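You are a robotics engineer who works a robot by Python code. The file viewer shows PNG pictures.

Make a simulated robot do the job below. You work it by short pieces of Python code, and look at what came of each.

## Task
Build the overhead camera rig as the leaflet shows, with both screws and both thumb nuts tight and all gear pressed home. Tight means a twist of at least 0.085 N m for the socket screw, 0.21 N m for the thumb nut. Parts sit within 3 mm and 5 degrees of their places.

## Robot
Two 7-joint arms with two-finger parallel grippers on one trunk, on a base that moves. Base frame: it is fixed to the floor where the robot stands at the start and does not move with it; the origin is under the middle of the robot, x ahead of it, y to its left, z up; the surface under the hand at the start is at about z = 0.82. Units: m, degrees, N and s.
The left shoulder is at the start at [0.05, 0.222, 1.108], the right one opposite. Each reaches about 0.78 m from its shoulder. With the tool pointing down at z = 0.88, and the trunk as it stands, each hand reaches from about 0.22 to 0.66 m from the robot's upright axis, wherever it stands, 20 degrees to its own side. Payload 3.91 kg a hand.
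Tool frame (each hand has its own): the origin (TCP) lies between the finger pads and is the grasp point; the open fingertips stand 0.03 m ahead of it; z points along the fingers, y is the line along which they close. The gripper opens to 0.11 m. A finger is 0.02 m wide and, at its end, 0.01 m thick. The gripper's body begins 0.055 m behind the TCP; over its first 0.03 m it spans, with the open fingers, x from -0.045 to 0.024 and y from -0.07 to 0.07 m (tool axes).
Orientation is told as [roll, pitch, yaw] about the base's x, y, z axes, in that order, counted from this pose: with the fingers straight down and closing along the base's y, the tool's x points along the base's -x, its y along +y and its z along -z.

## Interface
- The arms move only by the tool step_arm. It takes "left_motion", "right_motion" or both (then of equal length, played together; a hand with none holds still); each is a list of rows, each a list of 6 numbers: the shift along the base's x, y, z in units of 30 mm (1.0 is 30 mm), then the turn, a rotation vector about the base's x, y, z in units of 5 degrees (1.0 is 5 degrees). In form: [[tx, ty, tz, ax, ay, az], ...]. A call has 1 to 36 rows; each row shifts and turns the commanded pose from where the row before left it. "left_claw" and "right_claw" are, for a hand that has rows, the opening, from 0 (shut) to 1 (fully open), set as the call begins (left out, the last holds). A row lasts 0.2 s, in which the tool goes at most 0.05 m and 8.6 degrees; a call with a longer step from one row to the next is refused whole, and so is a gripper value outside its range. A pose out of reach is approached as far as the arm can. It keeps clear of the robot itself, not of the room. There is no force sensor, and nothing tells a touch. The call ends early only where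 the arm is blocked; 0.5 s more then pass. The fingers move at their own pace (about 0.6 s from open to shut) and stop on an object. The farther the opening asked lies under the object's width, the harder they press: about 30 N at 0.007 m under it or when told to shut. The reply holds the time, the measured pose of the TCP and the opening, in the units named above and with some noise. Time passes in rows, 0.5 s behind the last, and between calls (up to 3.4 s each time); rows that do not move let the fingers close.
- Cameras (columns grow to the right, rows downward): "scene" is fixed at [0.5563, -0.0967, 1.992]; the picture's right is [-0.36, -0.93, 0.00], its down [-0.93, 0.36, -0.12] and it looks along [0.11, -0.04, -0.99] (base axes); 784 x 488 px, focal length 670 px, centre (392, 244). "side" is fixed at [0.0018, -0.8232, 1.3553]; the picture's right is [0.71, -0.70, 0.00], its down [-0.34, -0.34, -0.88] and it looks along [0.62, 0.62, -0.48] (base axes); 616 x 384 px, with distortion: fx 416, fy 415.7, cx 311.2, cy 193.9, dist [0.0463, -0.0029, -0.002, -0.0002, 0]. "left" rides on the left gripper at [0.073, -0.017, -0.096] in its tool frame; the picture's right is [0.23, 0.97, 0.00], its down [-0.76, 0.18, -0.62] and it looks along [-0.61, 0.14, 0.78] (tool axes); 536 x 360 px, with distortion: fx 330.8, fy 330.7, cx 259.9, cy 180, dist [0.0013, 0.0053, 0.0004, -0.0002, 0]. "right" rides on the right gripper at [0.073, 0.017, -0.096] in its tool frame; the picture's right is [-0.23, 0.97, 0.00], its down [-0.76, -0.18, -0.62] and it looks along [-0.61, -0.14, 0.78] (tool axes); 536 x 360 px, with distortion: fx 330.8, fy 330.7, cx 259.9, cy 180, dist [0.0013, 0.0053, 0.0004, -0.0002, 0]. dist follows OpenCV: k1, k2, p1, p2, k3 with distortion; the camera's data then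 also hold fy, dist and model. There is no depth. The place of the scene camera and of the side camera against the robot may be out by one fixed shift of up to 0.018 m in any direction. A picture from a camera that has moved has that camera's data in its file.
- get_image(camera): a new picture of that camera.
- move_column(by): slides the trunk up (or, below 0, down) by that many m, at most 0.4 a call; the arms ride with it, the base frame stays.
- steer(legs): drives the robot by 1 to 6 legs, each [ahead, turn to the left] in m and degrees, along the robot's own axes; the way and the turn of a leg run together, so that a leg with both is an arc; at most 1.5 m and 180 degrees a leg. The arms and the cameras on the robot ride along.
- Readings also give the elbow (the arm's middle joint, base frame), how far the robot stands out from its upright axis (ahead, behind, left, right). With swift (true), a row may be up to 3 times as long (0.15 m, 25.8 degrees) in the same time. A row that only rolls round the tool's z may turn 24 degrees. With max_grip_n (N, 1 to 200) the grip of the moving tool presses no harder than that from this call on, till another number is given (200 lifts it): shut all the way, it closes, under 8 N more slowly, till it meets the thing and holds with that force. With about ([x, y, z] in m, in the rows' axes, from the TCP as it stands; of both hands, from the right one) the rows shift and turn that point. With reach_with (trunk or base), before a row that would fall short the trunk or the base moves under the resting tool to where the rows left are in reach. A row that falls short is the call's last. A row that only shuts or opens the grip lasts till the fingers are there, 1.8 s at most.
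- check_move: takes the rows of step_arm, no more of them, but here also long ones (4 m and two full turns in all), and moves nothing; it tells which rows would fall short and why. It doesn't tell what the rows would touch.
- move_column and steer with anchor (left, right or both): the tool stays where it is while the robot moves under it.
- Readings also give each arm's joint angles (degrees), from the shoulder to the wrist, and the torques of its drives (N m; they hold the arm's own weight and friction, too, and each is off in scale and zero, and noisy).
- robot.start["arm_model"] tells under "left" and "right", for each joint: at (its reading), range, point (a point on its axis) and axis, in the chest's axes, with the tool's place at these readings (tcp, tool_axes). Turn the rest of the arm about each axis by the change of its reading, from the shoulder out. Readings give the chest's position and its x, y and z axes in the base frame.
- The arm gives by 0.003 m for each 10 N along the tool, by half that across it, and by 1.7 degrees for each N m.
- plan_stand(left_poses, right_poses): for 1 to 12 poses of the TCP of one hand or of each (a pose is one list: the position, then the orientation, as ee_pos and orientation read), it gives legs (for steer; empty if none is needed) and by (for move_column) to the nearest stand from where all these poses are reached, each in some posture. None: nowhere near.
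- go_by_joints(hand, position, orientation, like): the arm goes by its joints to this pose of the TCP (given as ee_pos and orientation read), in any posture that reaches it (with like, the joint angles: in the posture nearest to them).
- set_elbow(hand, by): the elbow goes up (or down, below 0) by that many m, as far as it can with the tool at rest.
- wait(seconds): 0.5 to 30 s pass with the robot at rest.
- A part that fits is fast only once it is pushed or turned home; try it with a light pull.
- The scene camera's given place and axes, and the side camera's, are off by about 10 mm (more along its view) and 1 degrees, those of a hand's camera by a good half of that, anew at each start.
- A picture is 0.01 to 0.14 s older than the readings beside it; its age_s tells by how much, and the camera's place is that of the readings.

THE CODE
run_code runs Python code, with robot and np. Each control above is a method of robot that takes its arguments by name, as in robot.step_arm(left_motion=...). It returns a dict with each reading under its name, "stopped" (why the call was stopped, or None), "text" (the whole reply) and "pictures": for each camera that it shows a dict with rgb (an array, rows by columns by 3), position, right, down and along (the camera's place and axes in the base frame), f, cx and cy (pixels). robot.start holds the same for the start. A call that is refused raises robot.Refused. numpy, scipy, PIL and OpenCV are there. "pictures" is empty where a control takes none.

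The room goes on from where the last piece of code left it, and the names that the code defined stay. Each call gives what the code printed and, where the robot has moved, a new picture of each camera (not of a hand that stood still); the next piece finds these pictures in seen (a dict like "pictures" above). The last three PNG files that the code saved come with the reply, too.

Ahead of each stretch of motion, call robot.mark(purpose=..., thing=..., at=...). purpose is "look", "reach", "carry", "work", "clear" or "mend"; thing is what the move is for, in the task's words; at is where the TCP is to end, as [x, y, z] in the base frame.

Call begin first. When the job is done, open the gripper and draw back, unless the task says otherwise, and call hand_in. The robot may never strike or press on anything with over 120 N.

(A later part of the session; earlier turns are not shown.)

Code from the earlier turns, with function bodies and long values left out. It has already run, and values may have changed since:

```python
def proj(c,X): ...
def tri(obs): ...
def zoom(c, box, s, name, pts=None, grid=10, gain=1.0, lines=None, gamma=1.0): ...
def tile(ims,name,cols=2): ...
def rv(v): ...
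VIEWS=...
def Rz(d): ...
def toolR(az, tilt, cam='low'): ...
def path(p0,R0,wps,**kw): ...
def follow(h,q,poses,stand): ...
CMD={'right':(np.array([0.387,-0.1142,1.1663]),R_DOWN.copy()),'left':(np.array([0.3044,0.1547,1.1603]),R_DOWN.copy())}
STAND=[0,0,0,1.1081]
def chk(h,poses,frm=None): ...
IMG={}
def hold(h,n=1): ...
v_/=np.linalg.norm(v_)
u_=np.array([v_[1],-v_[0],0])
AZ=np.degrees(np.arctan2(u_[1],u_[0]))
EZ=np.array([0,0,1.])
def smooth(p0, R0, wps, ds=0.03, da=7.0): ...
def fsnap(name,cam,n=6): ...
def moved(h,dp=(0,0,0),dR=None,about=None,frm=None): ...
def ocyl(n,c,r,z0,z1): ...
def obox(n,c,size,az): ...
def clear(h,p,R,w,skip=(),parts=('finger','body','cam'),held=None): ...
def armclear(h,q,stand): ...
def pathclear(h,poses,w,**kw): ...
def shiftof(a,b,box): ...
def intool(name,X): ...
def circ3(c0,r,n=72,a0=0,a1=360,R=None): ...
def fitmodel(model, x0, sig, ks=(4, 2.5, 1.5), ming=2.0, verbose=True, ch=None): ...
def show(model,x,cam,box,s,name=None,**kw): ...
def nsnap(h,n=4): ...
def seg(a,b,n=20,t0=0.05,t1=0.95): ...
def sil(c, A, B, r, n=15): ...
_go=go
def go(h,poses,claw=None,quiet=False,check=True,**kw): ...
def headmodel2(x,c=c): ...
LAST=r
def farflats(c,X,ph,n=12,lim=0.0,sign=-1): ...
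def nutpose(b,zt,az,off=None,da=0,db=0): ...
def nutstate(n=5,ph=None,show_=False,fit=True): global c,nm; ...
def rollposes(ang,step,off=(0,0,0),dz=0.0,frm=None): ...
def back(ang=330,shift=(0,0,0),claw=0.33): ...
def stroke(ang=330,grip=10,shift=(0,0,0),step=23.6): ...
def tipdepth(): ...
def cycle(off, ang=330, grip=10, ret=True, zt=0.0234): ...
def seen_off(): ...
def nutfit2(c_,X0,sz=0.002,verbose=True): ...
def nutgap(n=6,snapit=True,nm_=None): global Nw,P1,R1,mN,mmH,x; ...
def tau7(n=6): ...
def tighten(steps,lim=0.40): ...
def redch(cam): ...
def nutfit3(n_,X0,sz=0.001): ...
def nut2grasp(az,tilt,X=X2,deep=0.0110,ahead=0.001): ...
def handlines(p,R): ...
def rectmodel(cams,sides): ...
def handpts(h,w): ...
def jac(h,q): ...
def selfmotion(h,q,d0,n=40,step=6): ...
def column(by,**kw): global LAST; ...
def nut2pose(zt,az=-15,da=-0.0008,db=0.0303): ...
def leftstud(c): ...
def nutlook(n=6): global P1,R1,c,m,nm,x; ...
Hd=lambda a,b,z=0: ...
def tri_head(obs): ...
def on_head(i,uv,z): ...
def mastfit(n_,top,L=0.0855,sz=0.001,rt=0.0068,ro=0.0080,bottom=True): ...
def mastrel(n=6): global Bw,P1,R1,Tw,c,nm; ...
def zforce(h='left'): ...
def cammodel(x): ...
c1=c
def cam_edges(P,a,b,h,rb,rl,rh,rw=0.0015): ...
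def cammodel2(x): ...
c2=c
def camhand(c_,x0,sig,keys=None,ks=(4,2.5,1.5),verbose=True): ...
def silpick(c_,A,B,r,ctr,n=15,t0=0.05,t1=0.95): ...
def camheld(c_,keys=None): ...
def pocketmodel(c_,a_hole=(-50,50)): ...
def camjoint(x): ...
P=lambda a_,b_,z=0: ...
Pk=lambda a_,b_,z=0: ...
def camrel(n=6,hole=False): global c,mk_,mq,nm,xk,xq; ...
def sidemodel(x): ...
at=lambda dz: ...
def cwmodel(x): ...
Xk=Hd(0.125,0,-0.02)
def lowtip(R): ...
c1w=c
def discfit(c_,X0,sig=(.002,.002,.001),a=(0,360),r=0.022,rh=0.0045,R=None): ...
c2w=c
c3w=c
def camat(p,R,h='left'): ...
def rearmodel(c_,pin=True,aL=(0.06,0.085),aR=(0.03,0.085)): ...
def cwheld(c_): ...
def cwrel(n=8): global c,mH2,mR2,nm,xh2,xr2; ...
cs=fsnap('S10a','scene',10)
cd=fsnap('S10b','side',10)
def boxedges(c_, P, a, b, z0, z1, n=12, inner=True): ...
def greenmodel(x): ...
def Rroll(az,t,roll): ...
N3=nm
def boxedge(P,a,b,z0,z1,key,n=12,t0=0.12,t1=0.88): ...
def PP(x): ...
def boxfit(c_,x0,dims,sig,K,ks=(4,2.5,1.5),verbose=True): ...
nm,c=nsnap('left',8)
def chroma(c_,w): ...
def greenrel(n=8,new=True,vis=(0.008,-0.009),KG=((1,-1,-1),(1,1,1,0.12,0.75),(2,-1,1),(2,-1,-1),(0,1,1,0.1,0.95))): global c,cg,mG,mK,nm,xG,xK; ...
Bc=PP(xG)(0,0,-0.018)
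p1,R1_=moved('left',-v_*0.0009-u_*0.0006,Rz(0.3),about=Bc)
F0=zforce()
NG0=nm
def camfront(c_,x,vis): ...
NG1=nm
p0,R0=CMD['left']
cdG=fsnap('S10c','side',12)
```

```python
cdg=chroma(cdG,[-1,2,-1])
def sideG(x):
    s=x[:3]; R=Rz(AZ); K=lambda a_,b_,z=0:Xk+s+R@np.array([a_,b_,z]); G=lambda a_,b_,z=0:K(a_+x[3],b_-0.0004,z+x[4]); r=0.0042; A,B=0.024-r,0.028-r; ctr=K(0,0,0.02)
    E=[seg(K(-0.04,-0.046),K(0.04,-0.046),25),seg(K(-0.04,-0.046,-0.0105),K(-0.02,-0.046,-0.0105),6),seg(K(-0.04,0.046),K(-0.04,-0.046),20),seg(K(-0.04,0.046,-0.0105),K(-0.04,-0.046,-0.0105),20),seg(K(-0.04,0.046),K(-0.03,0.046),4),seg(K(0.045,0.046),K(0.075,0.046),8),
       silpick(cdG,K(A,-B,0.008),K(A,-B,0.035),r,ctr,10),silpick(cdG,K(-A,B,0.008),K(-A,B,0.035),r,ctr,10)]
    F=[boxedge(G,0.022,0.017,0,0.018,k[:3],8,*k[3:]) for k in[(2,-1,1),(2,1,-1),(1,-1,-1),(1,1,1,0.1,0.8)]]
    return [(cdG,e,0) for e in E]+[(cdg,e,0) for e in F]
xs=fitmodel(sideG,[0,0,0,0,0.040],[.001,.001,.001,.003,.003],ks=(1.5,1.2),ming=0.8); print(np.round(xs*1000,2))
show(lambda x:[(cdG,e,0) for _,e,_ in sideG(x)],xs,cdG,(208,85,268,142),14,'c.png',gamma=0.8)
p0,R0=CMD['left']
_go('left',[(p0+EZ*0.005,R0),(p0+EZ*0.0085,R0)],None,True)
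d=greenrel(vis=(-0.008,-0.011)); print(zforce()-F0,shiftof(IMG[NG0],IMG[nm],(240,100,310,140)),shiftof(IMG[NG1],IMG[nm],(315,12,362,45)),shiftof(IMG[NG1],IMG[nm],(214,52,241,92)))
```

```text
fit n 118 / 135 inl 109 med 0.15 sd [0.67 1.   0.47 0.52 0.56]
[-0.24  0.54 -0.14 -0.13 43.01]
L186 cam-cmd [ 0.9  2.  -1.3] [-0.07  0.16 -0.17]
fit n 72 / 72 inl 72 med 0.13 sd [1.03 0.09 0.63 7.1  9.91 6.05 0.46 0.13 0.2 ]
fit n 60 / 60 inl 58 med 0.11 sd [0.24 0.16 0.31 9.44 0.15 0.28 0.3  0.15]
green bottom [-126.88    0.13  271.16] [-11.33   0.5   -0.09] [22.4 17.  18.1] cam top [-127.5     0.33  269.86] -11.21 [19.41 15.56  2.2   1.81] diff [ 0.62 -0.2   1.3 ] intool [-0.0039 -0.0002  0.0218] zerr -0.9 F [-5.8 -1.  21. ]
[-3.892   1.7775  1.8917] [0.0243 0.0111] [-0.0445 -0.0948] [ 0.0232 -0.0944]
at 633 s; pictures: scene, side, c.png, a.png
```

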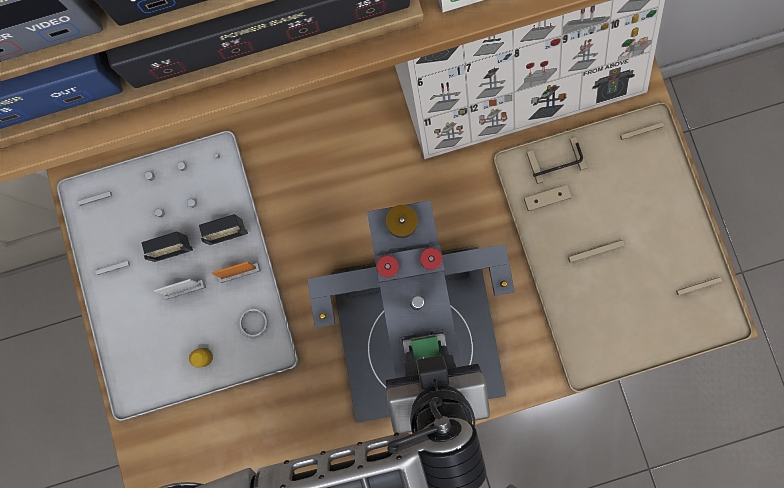

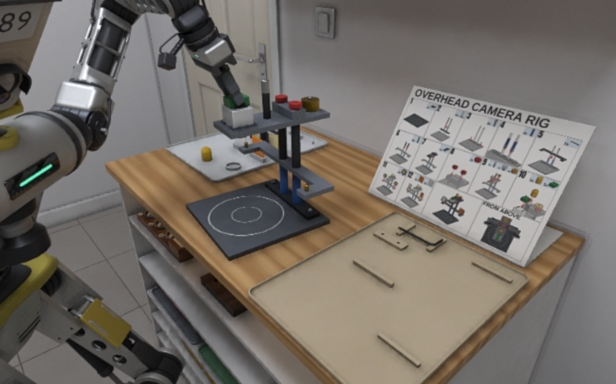

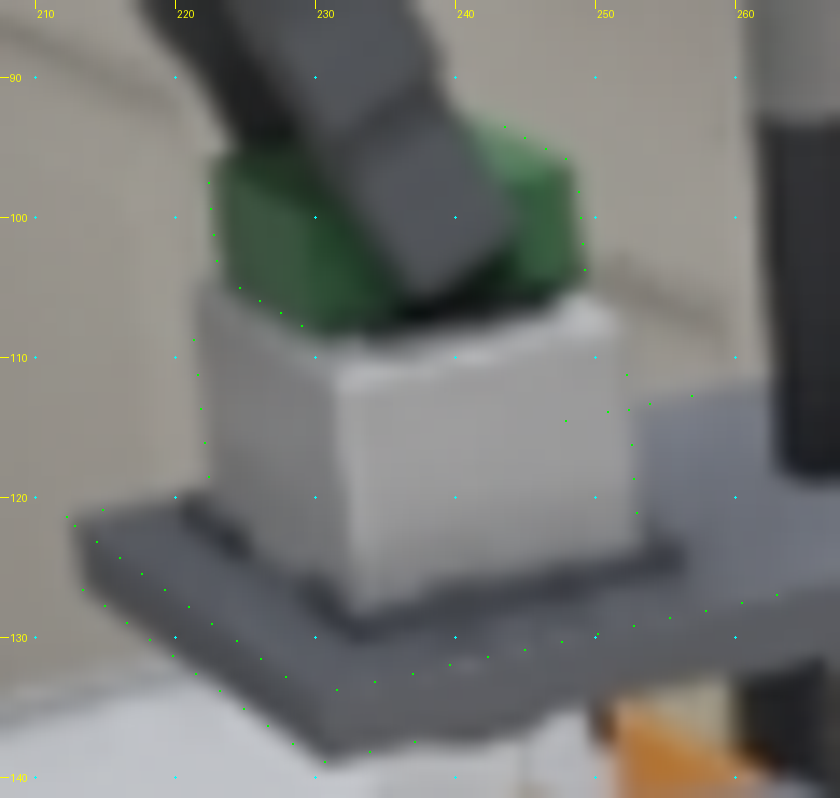

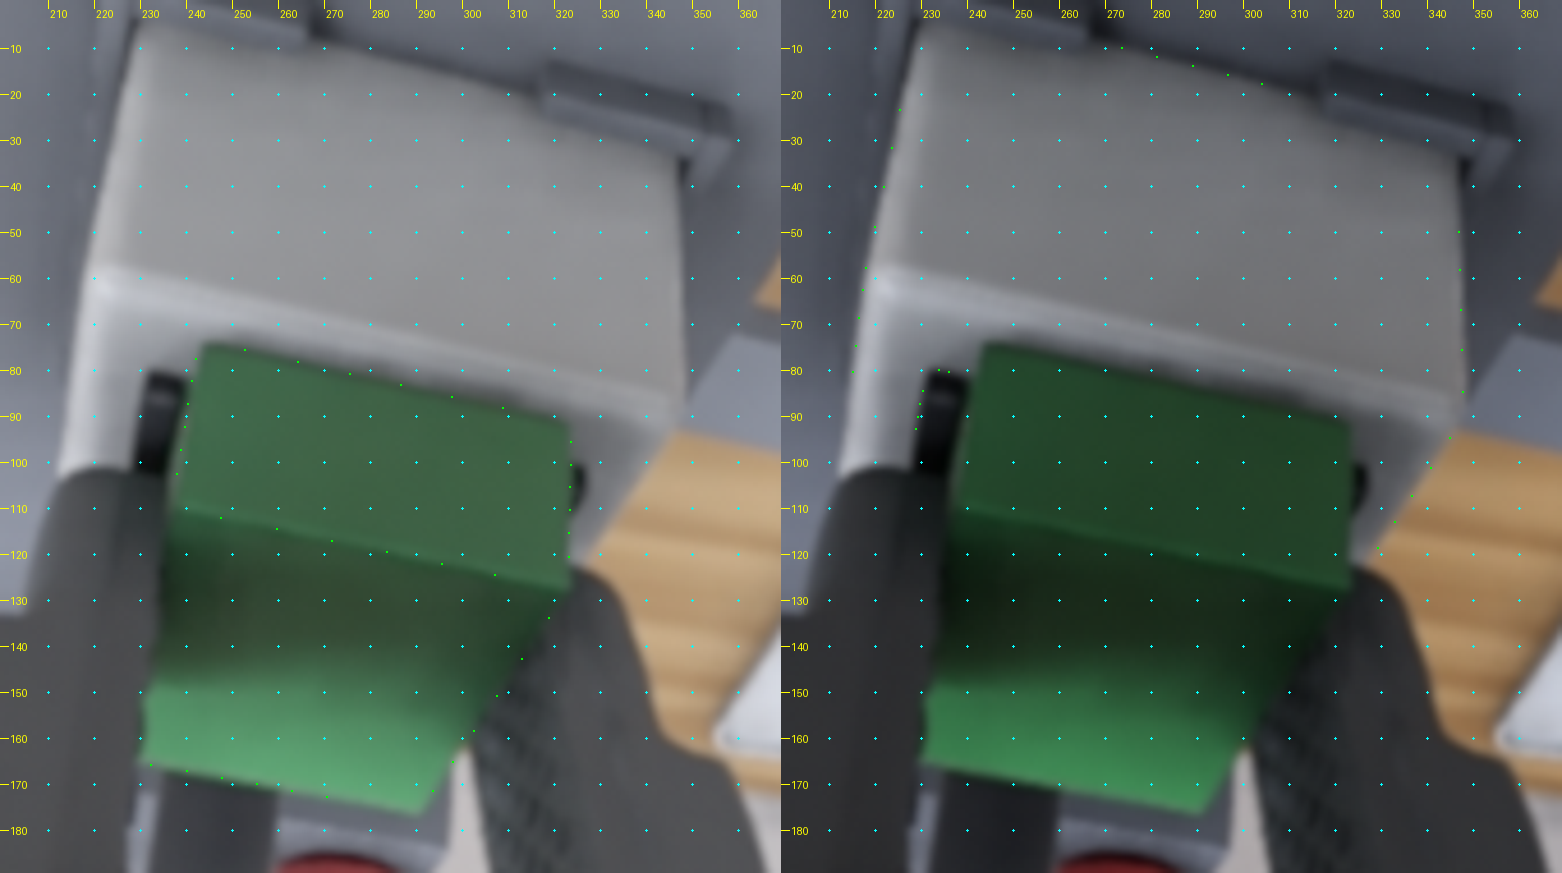

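```python
def sideR(c_):
    def m(x):
        s=x[:3]; R=Rz(AZ); K=lambda a_,b_,z=0:Xk+s+R@np.array([a_,b_-0.0004*(z>0.001),z]); r=0.0042; A,B=0.024-r,0.028-r; ctr=K(0,0,0.02); h,rh=x[3:5]
        E=[seg(K(-0.04,-0.046),K(0.04,-0.046),25),seg(K(-0.04,-0.046,-0.0105),K(-0.02,-0.046,-0.0105),6),seg(K(-0.04,0.046),K(-0.04,-0.046),20),seg(K(-0.04,0.046,-0.0105),K(-0.04,-0.046,-0.0105),20),seg(K(-0.04,0.046),K(-0.03,0.046),4),seg(K(0.055,0.046),K(0.075,0.046),8),
           silpick(c_,K(A,-B,0.008),K(A,-B,0.035),r,ctr,10),silpick(c_,K(-A,B,0.008),K(-A,B,0.035),r,ctr,10)]
        for b in(-0.0194,0.0194): E+=[seg(K(-0.012,b-0.0018,h),K(0.012,b-0.0018,h),10),seg(K(-0.012,b+0.0018,h+rh),K(0.012,b+0.0018,h+rh),10)]
        E+=[silpick(c_,K(A,B,h-r),K(A,-B,h-r),r,ctr,10)]
        return [(c_,e,0) for e in E]
    return m
mS=sideR(cd); xs2=fitmodel(mS,[0,0,0,0.041,0.003],[.001,.001,.001,.003,.001],ks=(1.2,1.0),ming=0.8); print(np.round(xs2*1000,2))
cdG2=fsnap('S10d','side',16); cdG=cdG2; cdg=chroma(cdG,[-1,2,-1]); xs=fitmodel(sideG,[0,0,0,0,0.042],[.001,.001,.001,.003,.003],ks=(1.5,1.2),ming=0.8); print(np.round(xs*1000,2))
tile([show(mS,xs2,cd,(215,88,260,133),18,gamma=0.8),show(lambda x:[(cdG,e,0) for _,e,_ in sideG(x)],xs,cdG,(215,88,260,133),18,gamma=0.8)],'a.png')
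```

```text
fit n 148 / 153 inl 145 med 0.14 sd [0.55 0.78 0.38 0.3  0.35]
[ 0.03  0.01  0.12 41.21  3.6 ]
fit n 123 / 135 inl 115 med 0.15 sd [0.7  1.06 0.48 0.62 0.6 ]
[ 0.09  0.66  0.13 -0.05 43.21]
at 633 s; pictures: a.png
```

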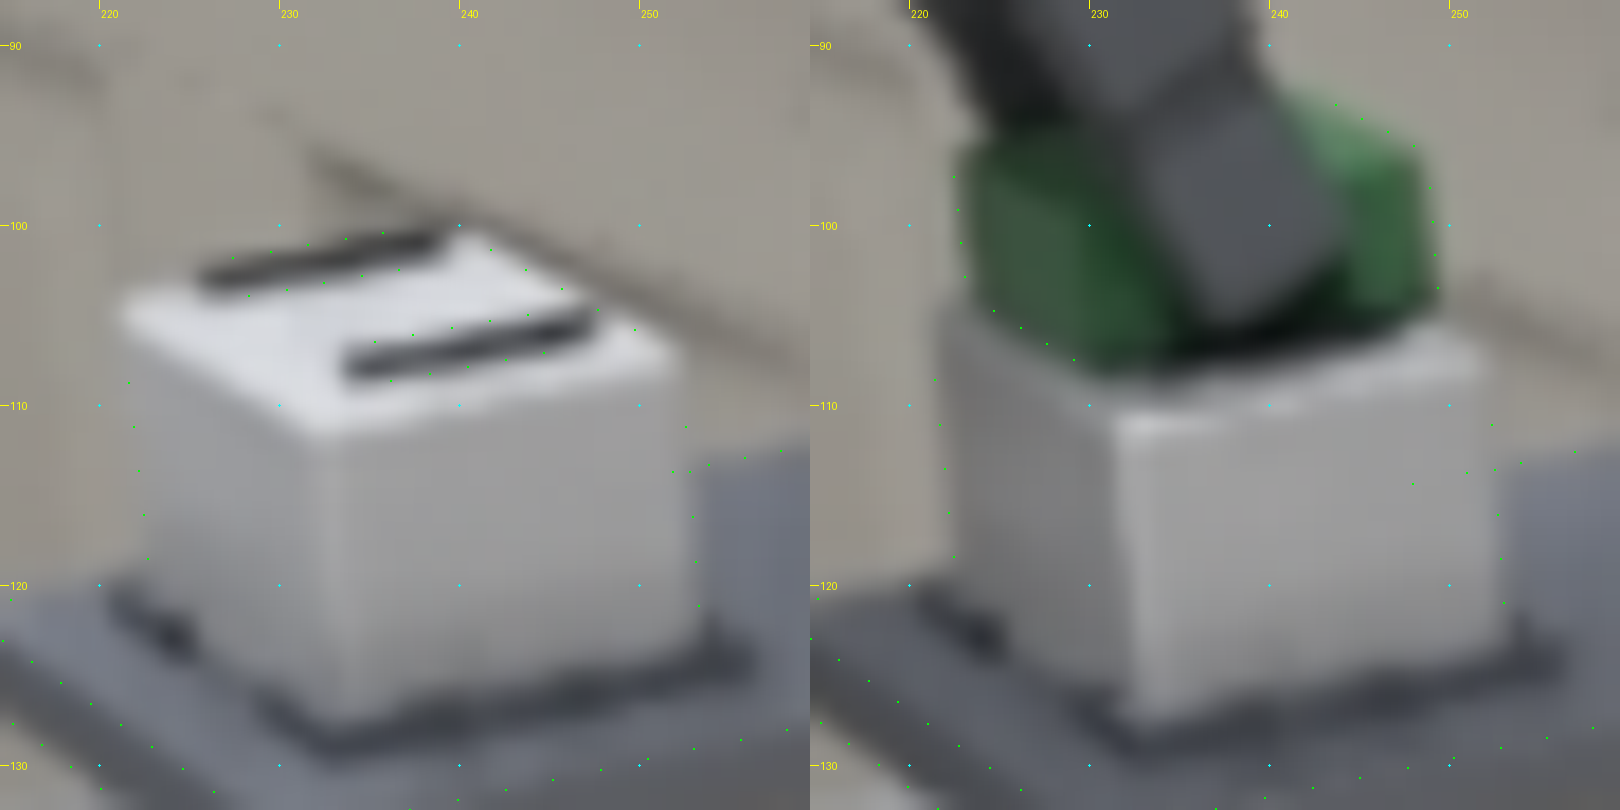

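```python
p0,R0=CMD['left']; zc=1.1378
at=lambda dz:(np.r_[p0[:2],zc+dz],R0)
robot.mark(purpose='work',thing='green block: press home',at=list(at(-0.001)[0]))
_go('left',[at(-0.003),at(-0.007),at(-0.0105)],None,True)
def gshift(): print(zforce()-F0,'block',shiftof(IMG[NG0],IMG[nm],(240,100,310,140)).round(2),'rim',shiftof(IMG[NG1],IMG[nm],(315,12,362,45)).round(2),'camera',shiftof(IMG[NG1],IMG[nm],(214,52,241,92)).round(2))
d=greenrel(vis=(-0.008,-0.011)); gshift()
```

```text
L187 cam-cmd [ 0.9  1.4 10.4] [-0.06 -0.51 -0.05]
fit n 72 / 72 inl 71 med 0.15 sd [0.98 0.1  0.58 7.3  9.32 6.22 0.44 0.12 0.18]
fit n 60 / 60 inl 54 med 0.13 sd [0.22 0.13 0.27 8.11 0.15 0.2  0.3  0.15]
green bottom [-126.14   -1.18  269.84] [-11.12   0.08  -0.07] [22.5  17.02 18.07] cam top [-126.58   -0.98  268.55] -11.16 [19.41 15.9   2.2   1.81] diff [ 0.44 -0.21  1.29] intool [-0.004  -0.0002  0.0219] zerr 9.9 F [-7.1 -4.8 -2.2]
[ -5.1702  -2.0413 -21.2622] block [-0.11 -0.05] rim [0.18 0.18] camera [-0.01  0.05]
at 634 s; pictures: scene, side, a.png
```

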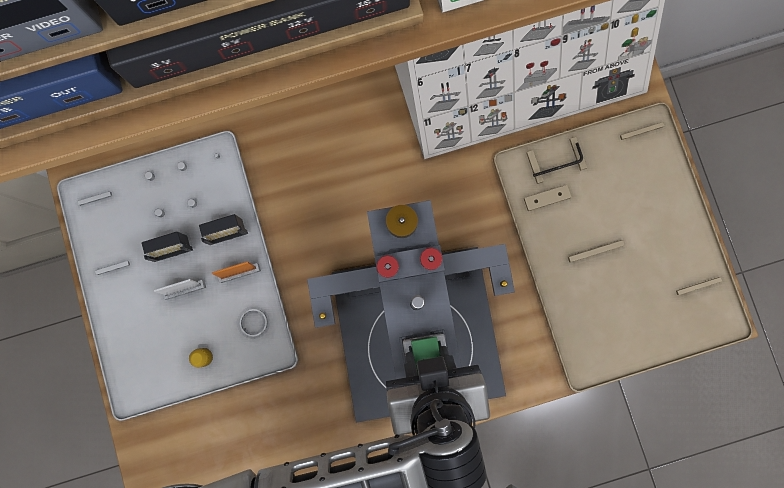

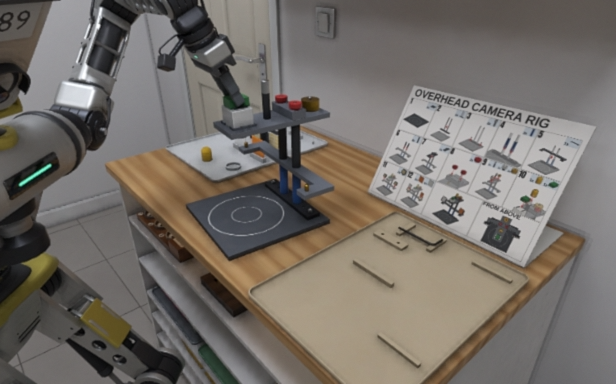

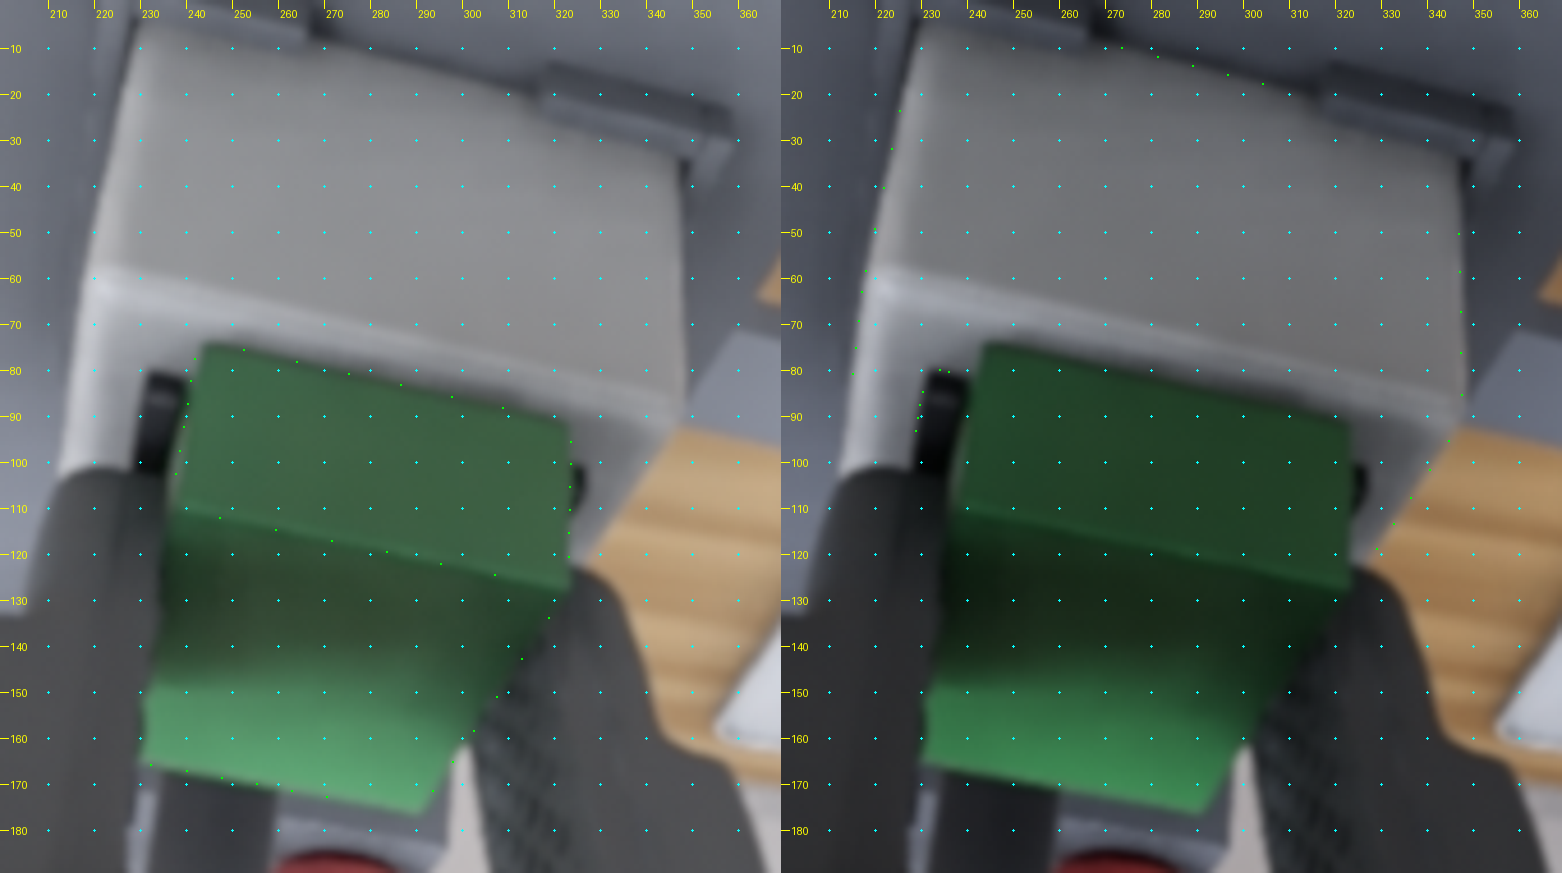

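```python
_go('left',[at(-0.004),at(0.001),at(0.0038)],None,True)
d=greenrel(vis=(-0.008,-0.011)); gshift()
```

```text
L188 cam-cmd [ 0.7  1.4 -0.4] [ 0.12  0.27 -0.15]
fit n 72 / 72 inl 69 med 0.15 sd [ 1.07  0.1   0.65  7.53 10.79  6.1   0.49  0.14  0.23]
fit n 60 / 60 inl 60 med 0.10 sd [0.21 0.13 0.28 8.46 0.15 0.25 0.3  0.15]
green bottom [-126.96   -0.86  273.21] [-11.29   0.62  -0.01] [22.37 16.99 18.13] cam top [-127.95   -0.69  271.96] -11.39 [19.42 15.16  2.2   1.82] diff [ 0.99 -0.17  1.25] intool [-0.0039 -0.0002  0.0218] zerr -0.9 F [-5.2 -2.8 22.4]
[-3.2587 -0.0883  3.2738] block [-0.18  0.05] rim [ 0.43 -2.98] camera [ 0.02 -0.02]
at 635 s; pictures: scene, left, side, a.png
```

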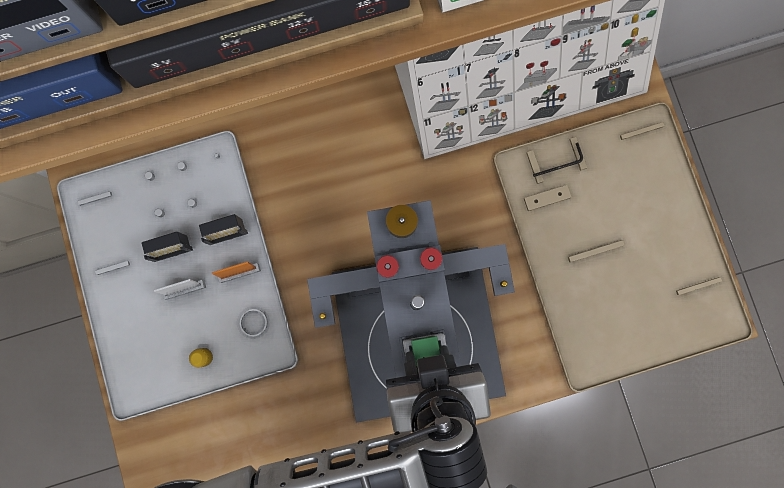

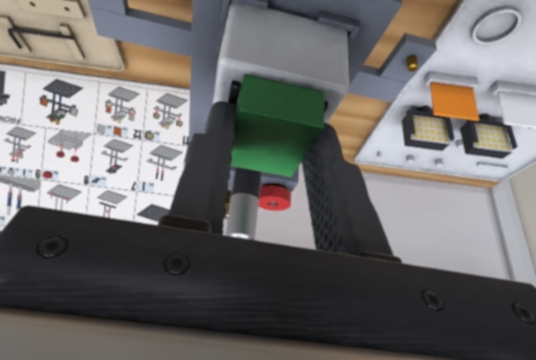

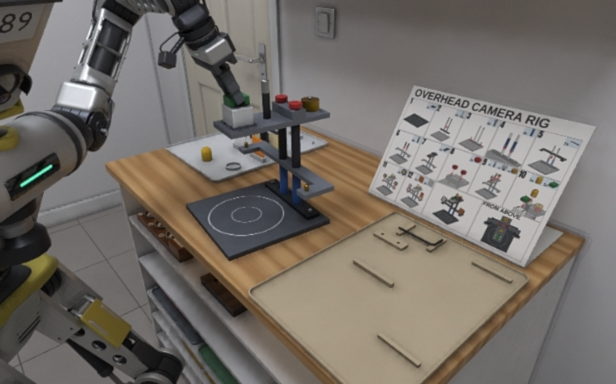

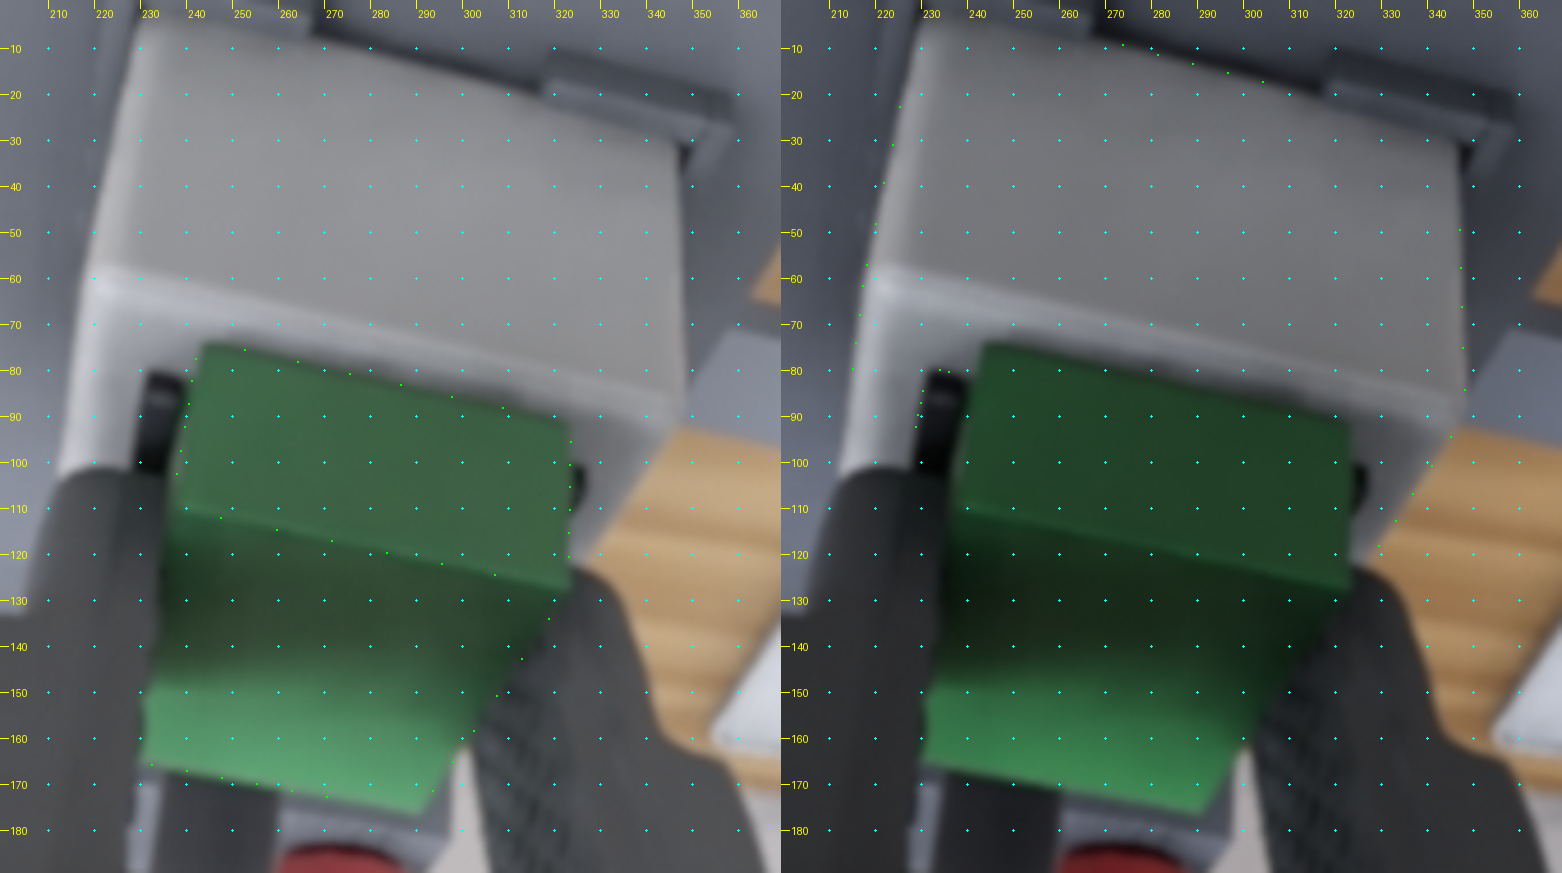

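```python
def yel_edges(c_,x,top=True):
    # x: centre xy, bottom z, R, height of straight part, top radius, total height
    B=np.array(x[:3]); r,h1,rt,h=x[3:7]; az=np.degrees(np.arctan2(*(c_['position']-B)[1::-1]))
    E=[circ3(B,r,14,az-50,az+50)]+sil(c_,B+EZ*0.003,B+EZ*(h1-0.002),r,8)
    if top: E.append(circ3(B+EZ*h,rt,24))
    return E
for c_ in(c1,c2,c1w,c2w,c3w): print(proj(c_,[0.6376,0.239,0.85]).round())
tile([zoom(c2,(5,70,125,180),5,None,gamma=0.8),zoom(c3w,(365,110,485,220),5,None,gamma=0.8),zoom(c1,(60,20,180,130),5,None,gamma=0.8),zoom(cd,(190,138,222,167),18.7,None,gamma=0.8)],'a.png',2)
```

```text
[[119.  75.]]
[[ 67. 131.]]
[[378. 127.]]
[[439. 164.]]
[[439. 164.]]
at 635 s; pictures: a.png
```

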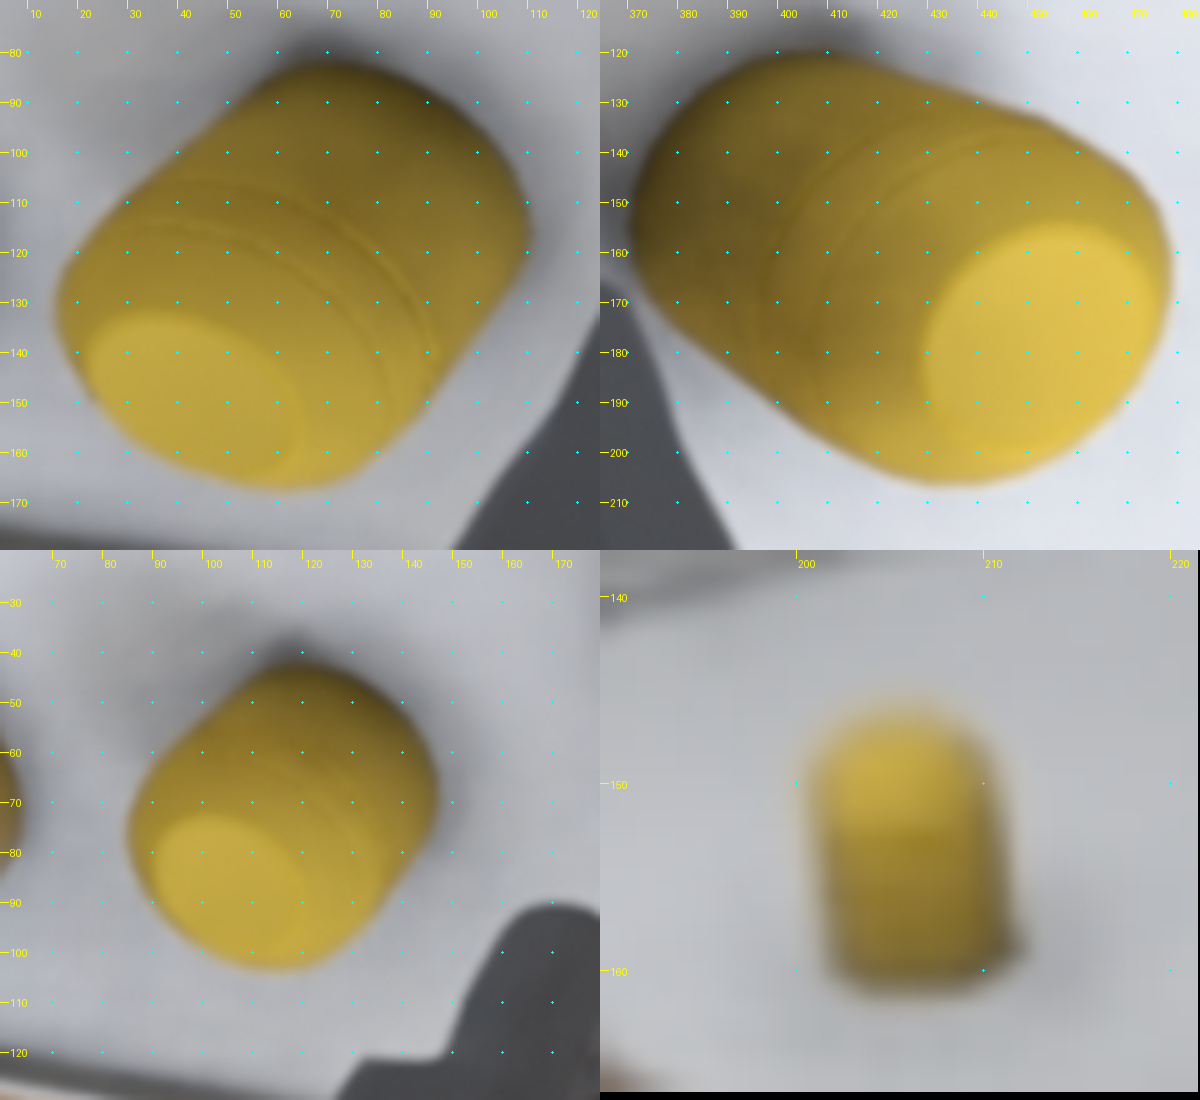

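```python
YV=[c2,c3w,c1,c1w]; YC=[chroma(c_,[1,1,-2]) for c_ in YV]; cdY=chroma(cd,[1,1,-2]); csY=chroma(cs,[1,1,-2])
def yelmodel(x):
    out=[]
    for i,(c_,cy) in enumerate(zip(YV[:3],YC[:3])):
        y=x[:7].copy(); y[:3]+=x[7+3*i:10+3*i]; E=yel_edges(c_,y); out+=[(cy,e,0) for e in E[:3]]+[(c_,E[3],0)]
    out+=[(cdY,e,0) for e in yel_edges(cd,x,False)]+[(cs,yel_edges(cs,x)[3],0),(csY,yel_edges(cs,x)[0],0)]
    return out
Xt,_=tri([(c2,(43.5,149)),(c3w,(452,177)),(c1,(105.5,86))]); print(Xt,_)
xy=fitmodel(yelmodel,[Xt[0],Xt[1],0.824,0.016,0.028,0.010,Xt[2]-0.824]+[0]*9,[.003,.003,.002,.002,1e-5,.002,.003]+[.0007]*9,ks=(4,2.5,1.5),ming=1.0); print(np.round(xy*1000,1))
def showall(m,x,c_,cc,box,s,**k): return show(lambda x:[(c_,e,0) for a,e,_ in m(x) if a is c_ or a is cc],x,c_,box,s,**k)
tile([showall(yelmodel,xy,c2,YC[0],(5,70,125,180),5),showall(yelmodel,xy,c3w,YC[1],(365,110,485,220),5),showall(yelmodel,xy,c1,YC[2],(60,20,180,130),5),showall(yelmodel,xy,cd,cdY,(190,138,222,167),18.7)],'a.png',2)
```

```text
[0.6359 0.2427 0.8653] [array([0.8, 0.7]), array([-0., -0.]), array([-0.5, -0.5])]
fit n 208 / 230 inl 193 med 0.18 sd [0.3  0.32 0.55 0.07 0.01 0.07 0.22 0.53 0.32 0.54 0.32 0.65 0.64 0.5  0.29 0.62]
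[636.2 242.1 826.8  15.4  28.    9.2  39.5   0.6   0.   -0.1  -0.4   2.    1.1  -0.7   0.    0. ]
at 635 s; pictures: a.png
```

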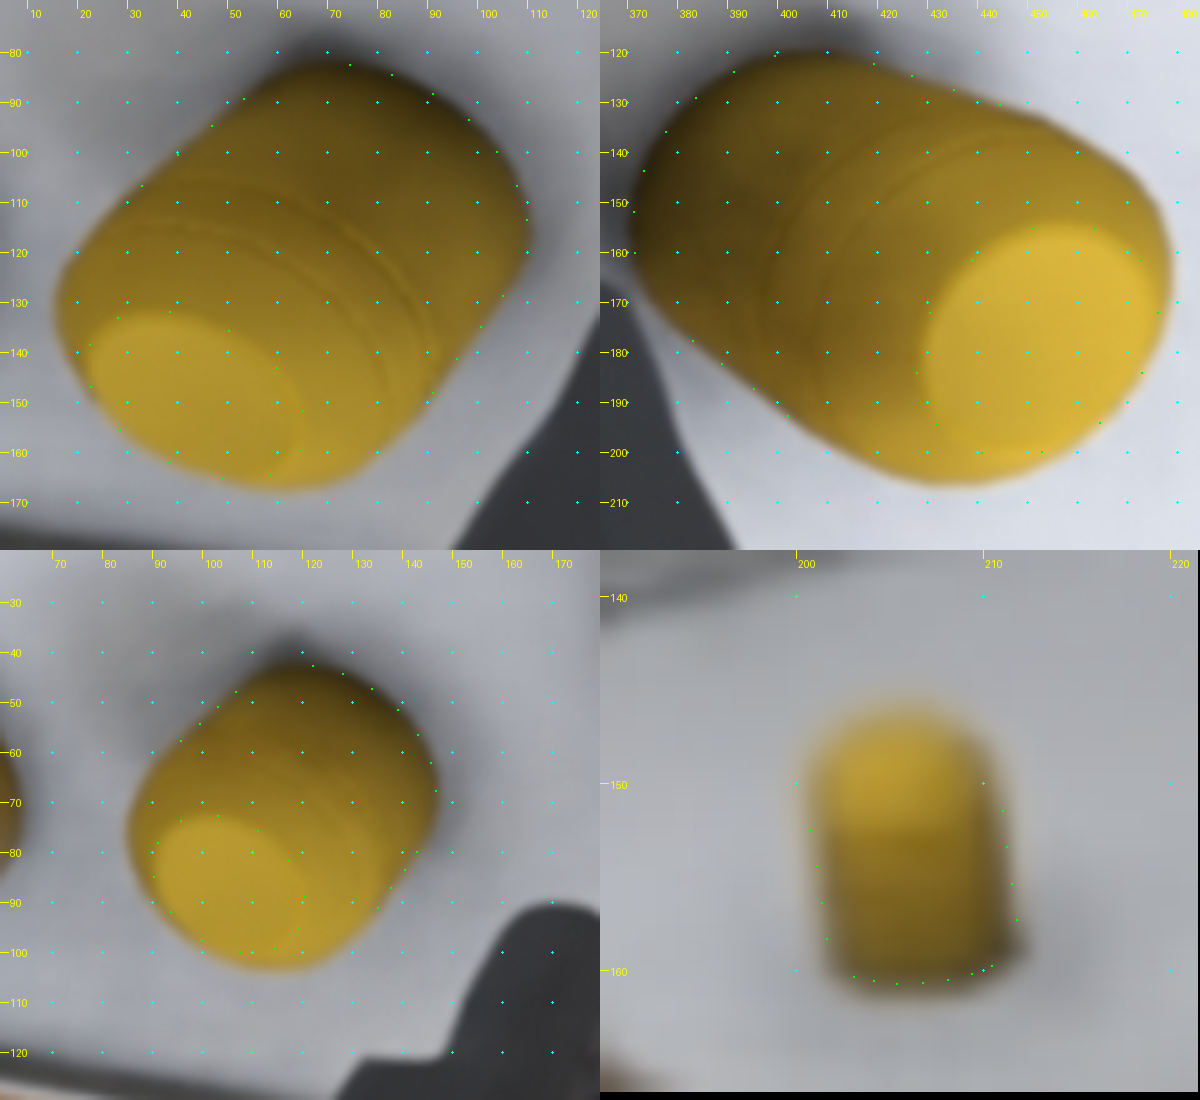

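```python
robot.mark(purpose='work',thing='camera with green block: seat in pocket',at=list(at(0)[0]))
_go('left',[at(0.000),at(-0.0045),at(-0.0005)],None,True)
obox('greenOn',Xk+EZ*0.051,(0.044,0.034,0.020),AZ)
XY=np.array([0.6362,0.2425,0.8245]); tY=20; RY=toolR(0,tY,'low'); zt=-lowtip(RY)+0.005; offY=-RY[:,2]*(zt-0.018)/np.cos(np.radians(tY)); pY=XY+EZ*0.018+offY
ocyl('yellow',XY[:2],0.016,0.8235,0.866)
p0,R0=CMD['left']
ps=smooth(p0,R0,[(p0+EZ*0.018-u_*0.004,R0),(p0+EZ*0.036-u_*0.01+v_*0.012,R0),(p0+EZ*0.03+v_*0.12,toolR(-8,23,'low')),(pY+EZ*0.12-v_*0.05-u_*0.03,toolR(-2,21,'low')),(pY-RY[:,2]*0.055,RY)])
print(len(ps),pathclear('left',ps[2:],0.05),[clear('left',*p,0.048) for p in ps[:3]],chk('left',ps+[(pY,RY)]))
Q,E=follow('left',np.array(LAST['left_joint angles']),ps,STAND); print(Q[-1].round(),E.max(),min(armclear('left',q,STAND) for q in Q))
robot.mark(purpose='clear',thing='green block',at=list(ps[1][0]))
go('left',[(p0,R0)]*3+ps[:2],claw=0.44,quiet=True,check=False)
robot.mark(purpose='reach',thing='yellow beacon',at=list(pY))
go('left',ps[2:])
nm,c=nsnap('left',6); N1=nm; c1y=c
zoom(c,(130,0,420,240),4,'a.png',grid=20,pts=proj(c,[XY,XY+EZ*0.0415]))
```

```text
18 ((0.0197, 'finger', 'greenOn'), 0) [(0.0138, 'finger', 'greenOn'), (0.0207, 'finger', 'greenOn'), (0.0197, 'finger', 'greenOn')] True
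[ 82. 138. -82. 124.  84. -73.  40.] 0.0001657969586177404 (0.1785, 'fore', 'greenOn')
t=641.4 left cmd [0.6106 0.2425 0.9128] meas-cmd [ 1.5 -0.3 -0.8] [-0.09  0.1  -0.43] fk-cmd [1.1 0.  0.1] [-0.05  0.11 -0.31] open 0.0479
   q [ 77.1 138.1 -79.2 124.   86.6 -70.7  39.6] tau [-2.32, 2.32, 5.98, -1.69, -0.31, 0.18, 0.04] chest z 1.0563 stopped: None
L189 cam-cmd [ 1.  -0.1  0.5] [-0.    0.05 -0.37]
at 641 s; pictures: scene, left, side, a.png
```

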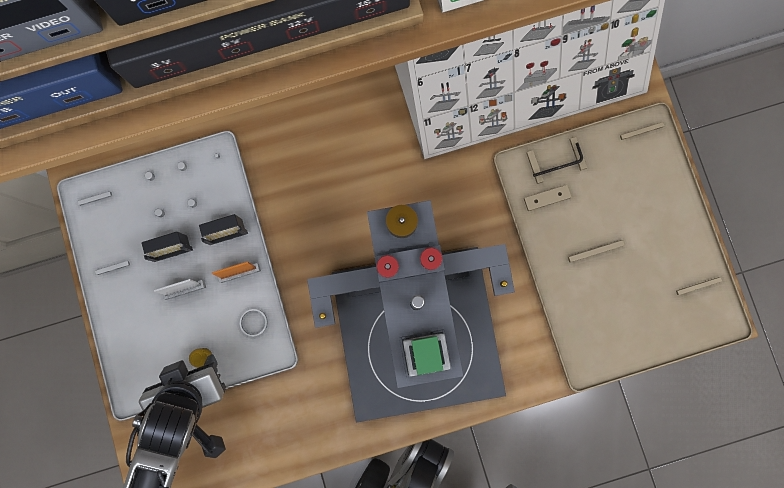

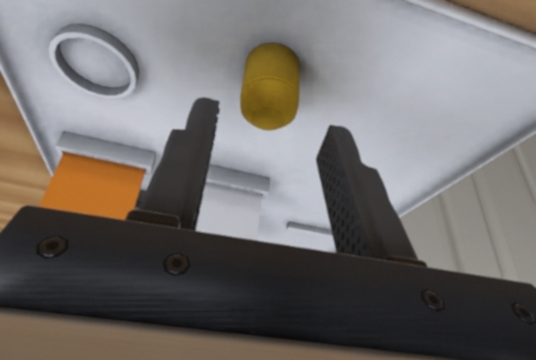

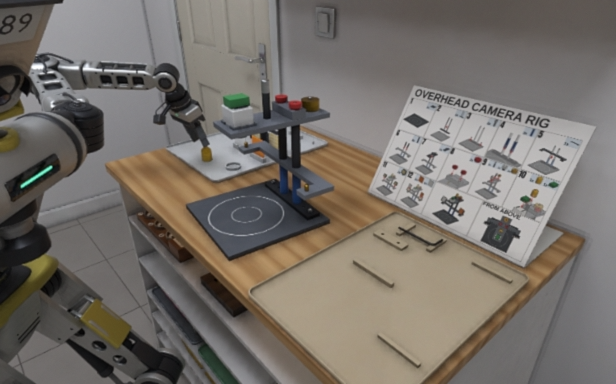

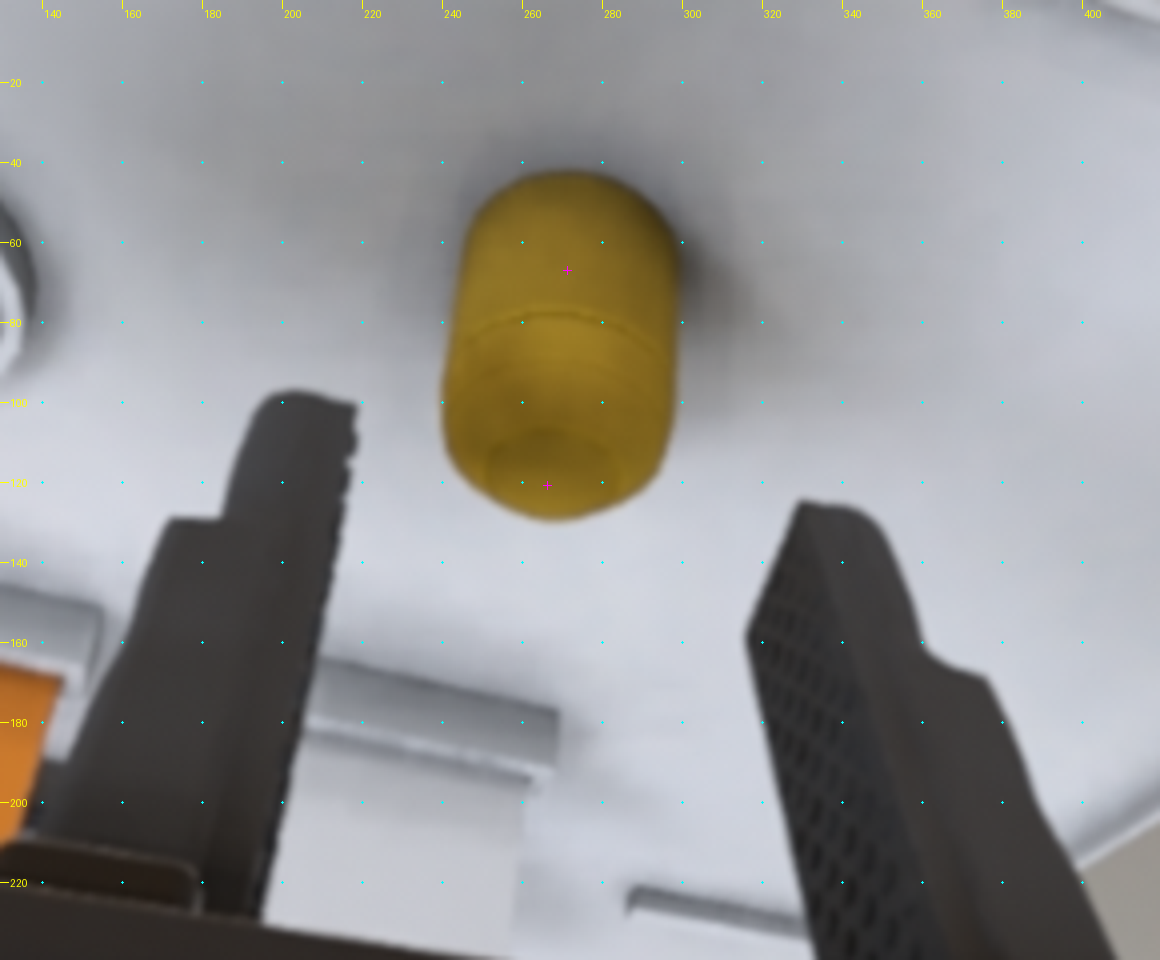

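```python
def yelfit(c_,x0,sig,ks=(3,2,1.5),sides=(0,1),verbose=True):
    # x: bottom centre, lean x, lean y, R, top radius, height
    cy=chroma(c_,[1,1,-2])
    def m(x):
        R=rv([x[3],x[4],0]); B=x[:3]; a=R[:,2]; az=np.degrees(np.arctan2(*(c_['position']-B)[1::-1]))
        S=sil(c_,B+a*0.002,B+a*0.027,x[5],10)
        return [(c_,circ3(B,x[5],20,az-60,az+60,R),0)]+[(cy,S[i],0) for i in sides]+[(c_,circ3(B+a*x[7],x[6],24,0,360,R),0)]
    return fitmodel(m,x0,sig,ks=ks,ming=1.0,verbose=verbose),m,cy
xy1,my,cy=yelfit(c1y,[*XY,0,0,0.0157,0.0092,0.0415],[.002,.002,.0005,1e-4,1e-4,.0005,.0003,.001]); print(np.round(xy1*1000,1))
e=VIEWS[N1]['p']-CMD['left'][0]
pY=np.r_[xy1[:2],0.8245]+EZ*0.018+offY-e*0.6
go('left',path(*CMD['left'],[(pY,RY)],ds=0.016))
nm,c=nsnap('left',6); N2=nm; c2y=c
xy2,my,cy=yelfit(c2y,xy1,[.002,.002,.0005,1e-4,1e-4,.0005,.0003,.001]); print(np.round(xy2*1000,1),intool(N2,xy2[:3]+EZ*0.018))
showall(my,xy2,c2y,cy,(190,50,370,220),5,name='a.png')
assert abs(intool(N2,xy2[:3])[1])<0.0015
go('left',hold('left'),claw=0.0)
nm,c=nsnap('left',6); N3=nm; c3y=c
xy3,my,cy=yelfit(c3y,xy2,[.002,.002,.0005,.01,.01,1e-5,1e-5,1e-5]); Yb=intool(N3,xy3[:3]); print(np.round(xy3*1000,1),Yb)
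showall(my,xy3,c3y,cy,(190,50,370,220),5,name='b.png')
```

```text
fit n 63 / 64 inl 61 med 0.09 sd [0.44 0.09 0.53 0.1  0.1  0.09 0.1  0.22]
[634.9 242.7 824.4  -0.    0.   15.5   8.9  41.2]
t=642.7 left cmd [0.6274 0.2427 0.8612] meas-cmd [-0.5  0.8 -1.9] [ 0.   0.2 -0.2] fk-cmd [ 0.1  1.6 -0.1] [-0.    0.13 -0.23] open 0.0479
   q [ 77.  133.8 -90.8 120.8  79.  -61.3  42.2] tau [-2.22, 2.19, 5.81, -1.14, -0.31, 0.29, 0.01] chest z 1.0626 stopped: None
L190 cam-cmd [-0.6  2.1 -0.3] [ 0.02  0.22 -0.24]
fit n 61 / 64 inl 58 med 0.16 sd [0.6  0.12 0.57 0.1  0.1  0.11 0.1  0.24]
[633.3 242.6 824.2  -0.    0.   15.3   8.8  40.7] [ 0.0003 -0.0016  0.0192]
Traceback (most recent call last):
  File "code238", line 16, in <module>
    assert abs(intool(N2,xy2[:3])[1])<0.0015
           ^^^^^^^^^^^^^^^^^^^^^^^^^^^^^^^^^
AssertionError
at 643 s; pictures: scene, left, side, a.png
```

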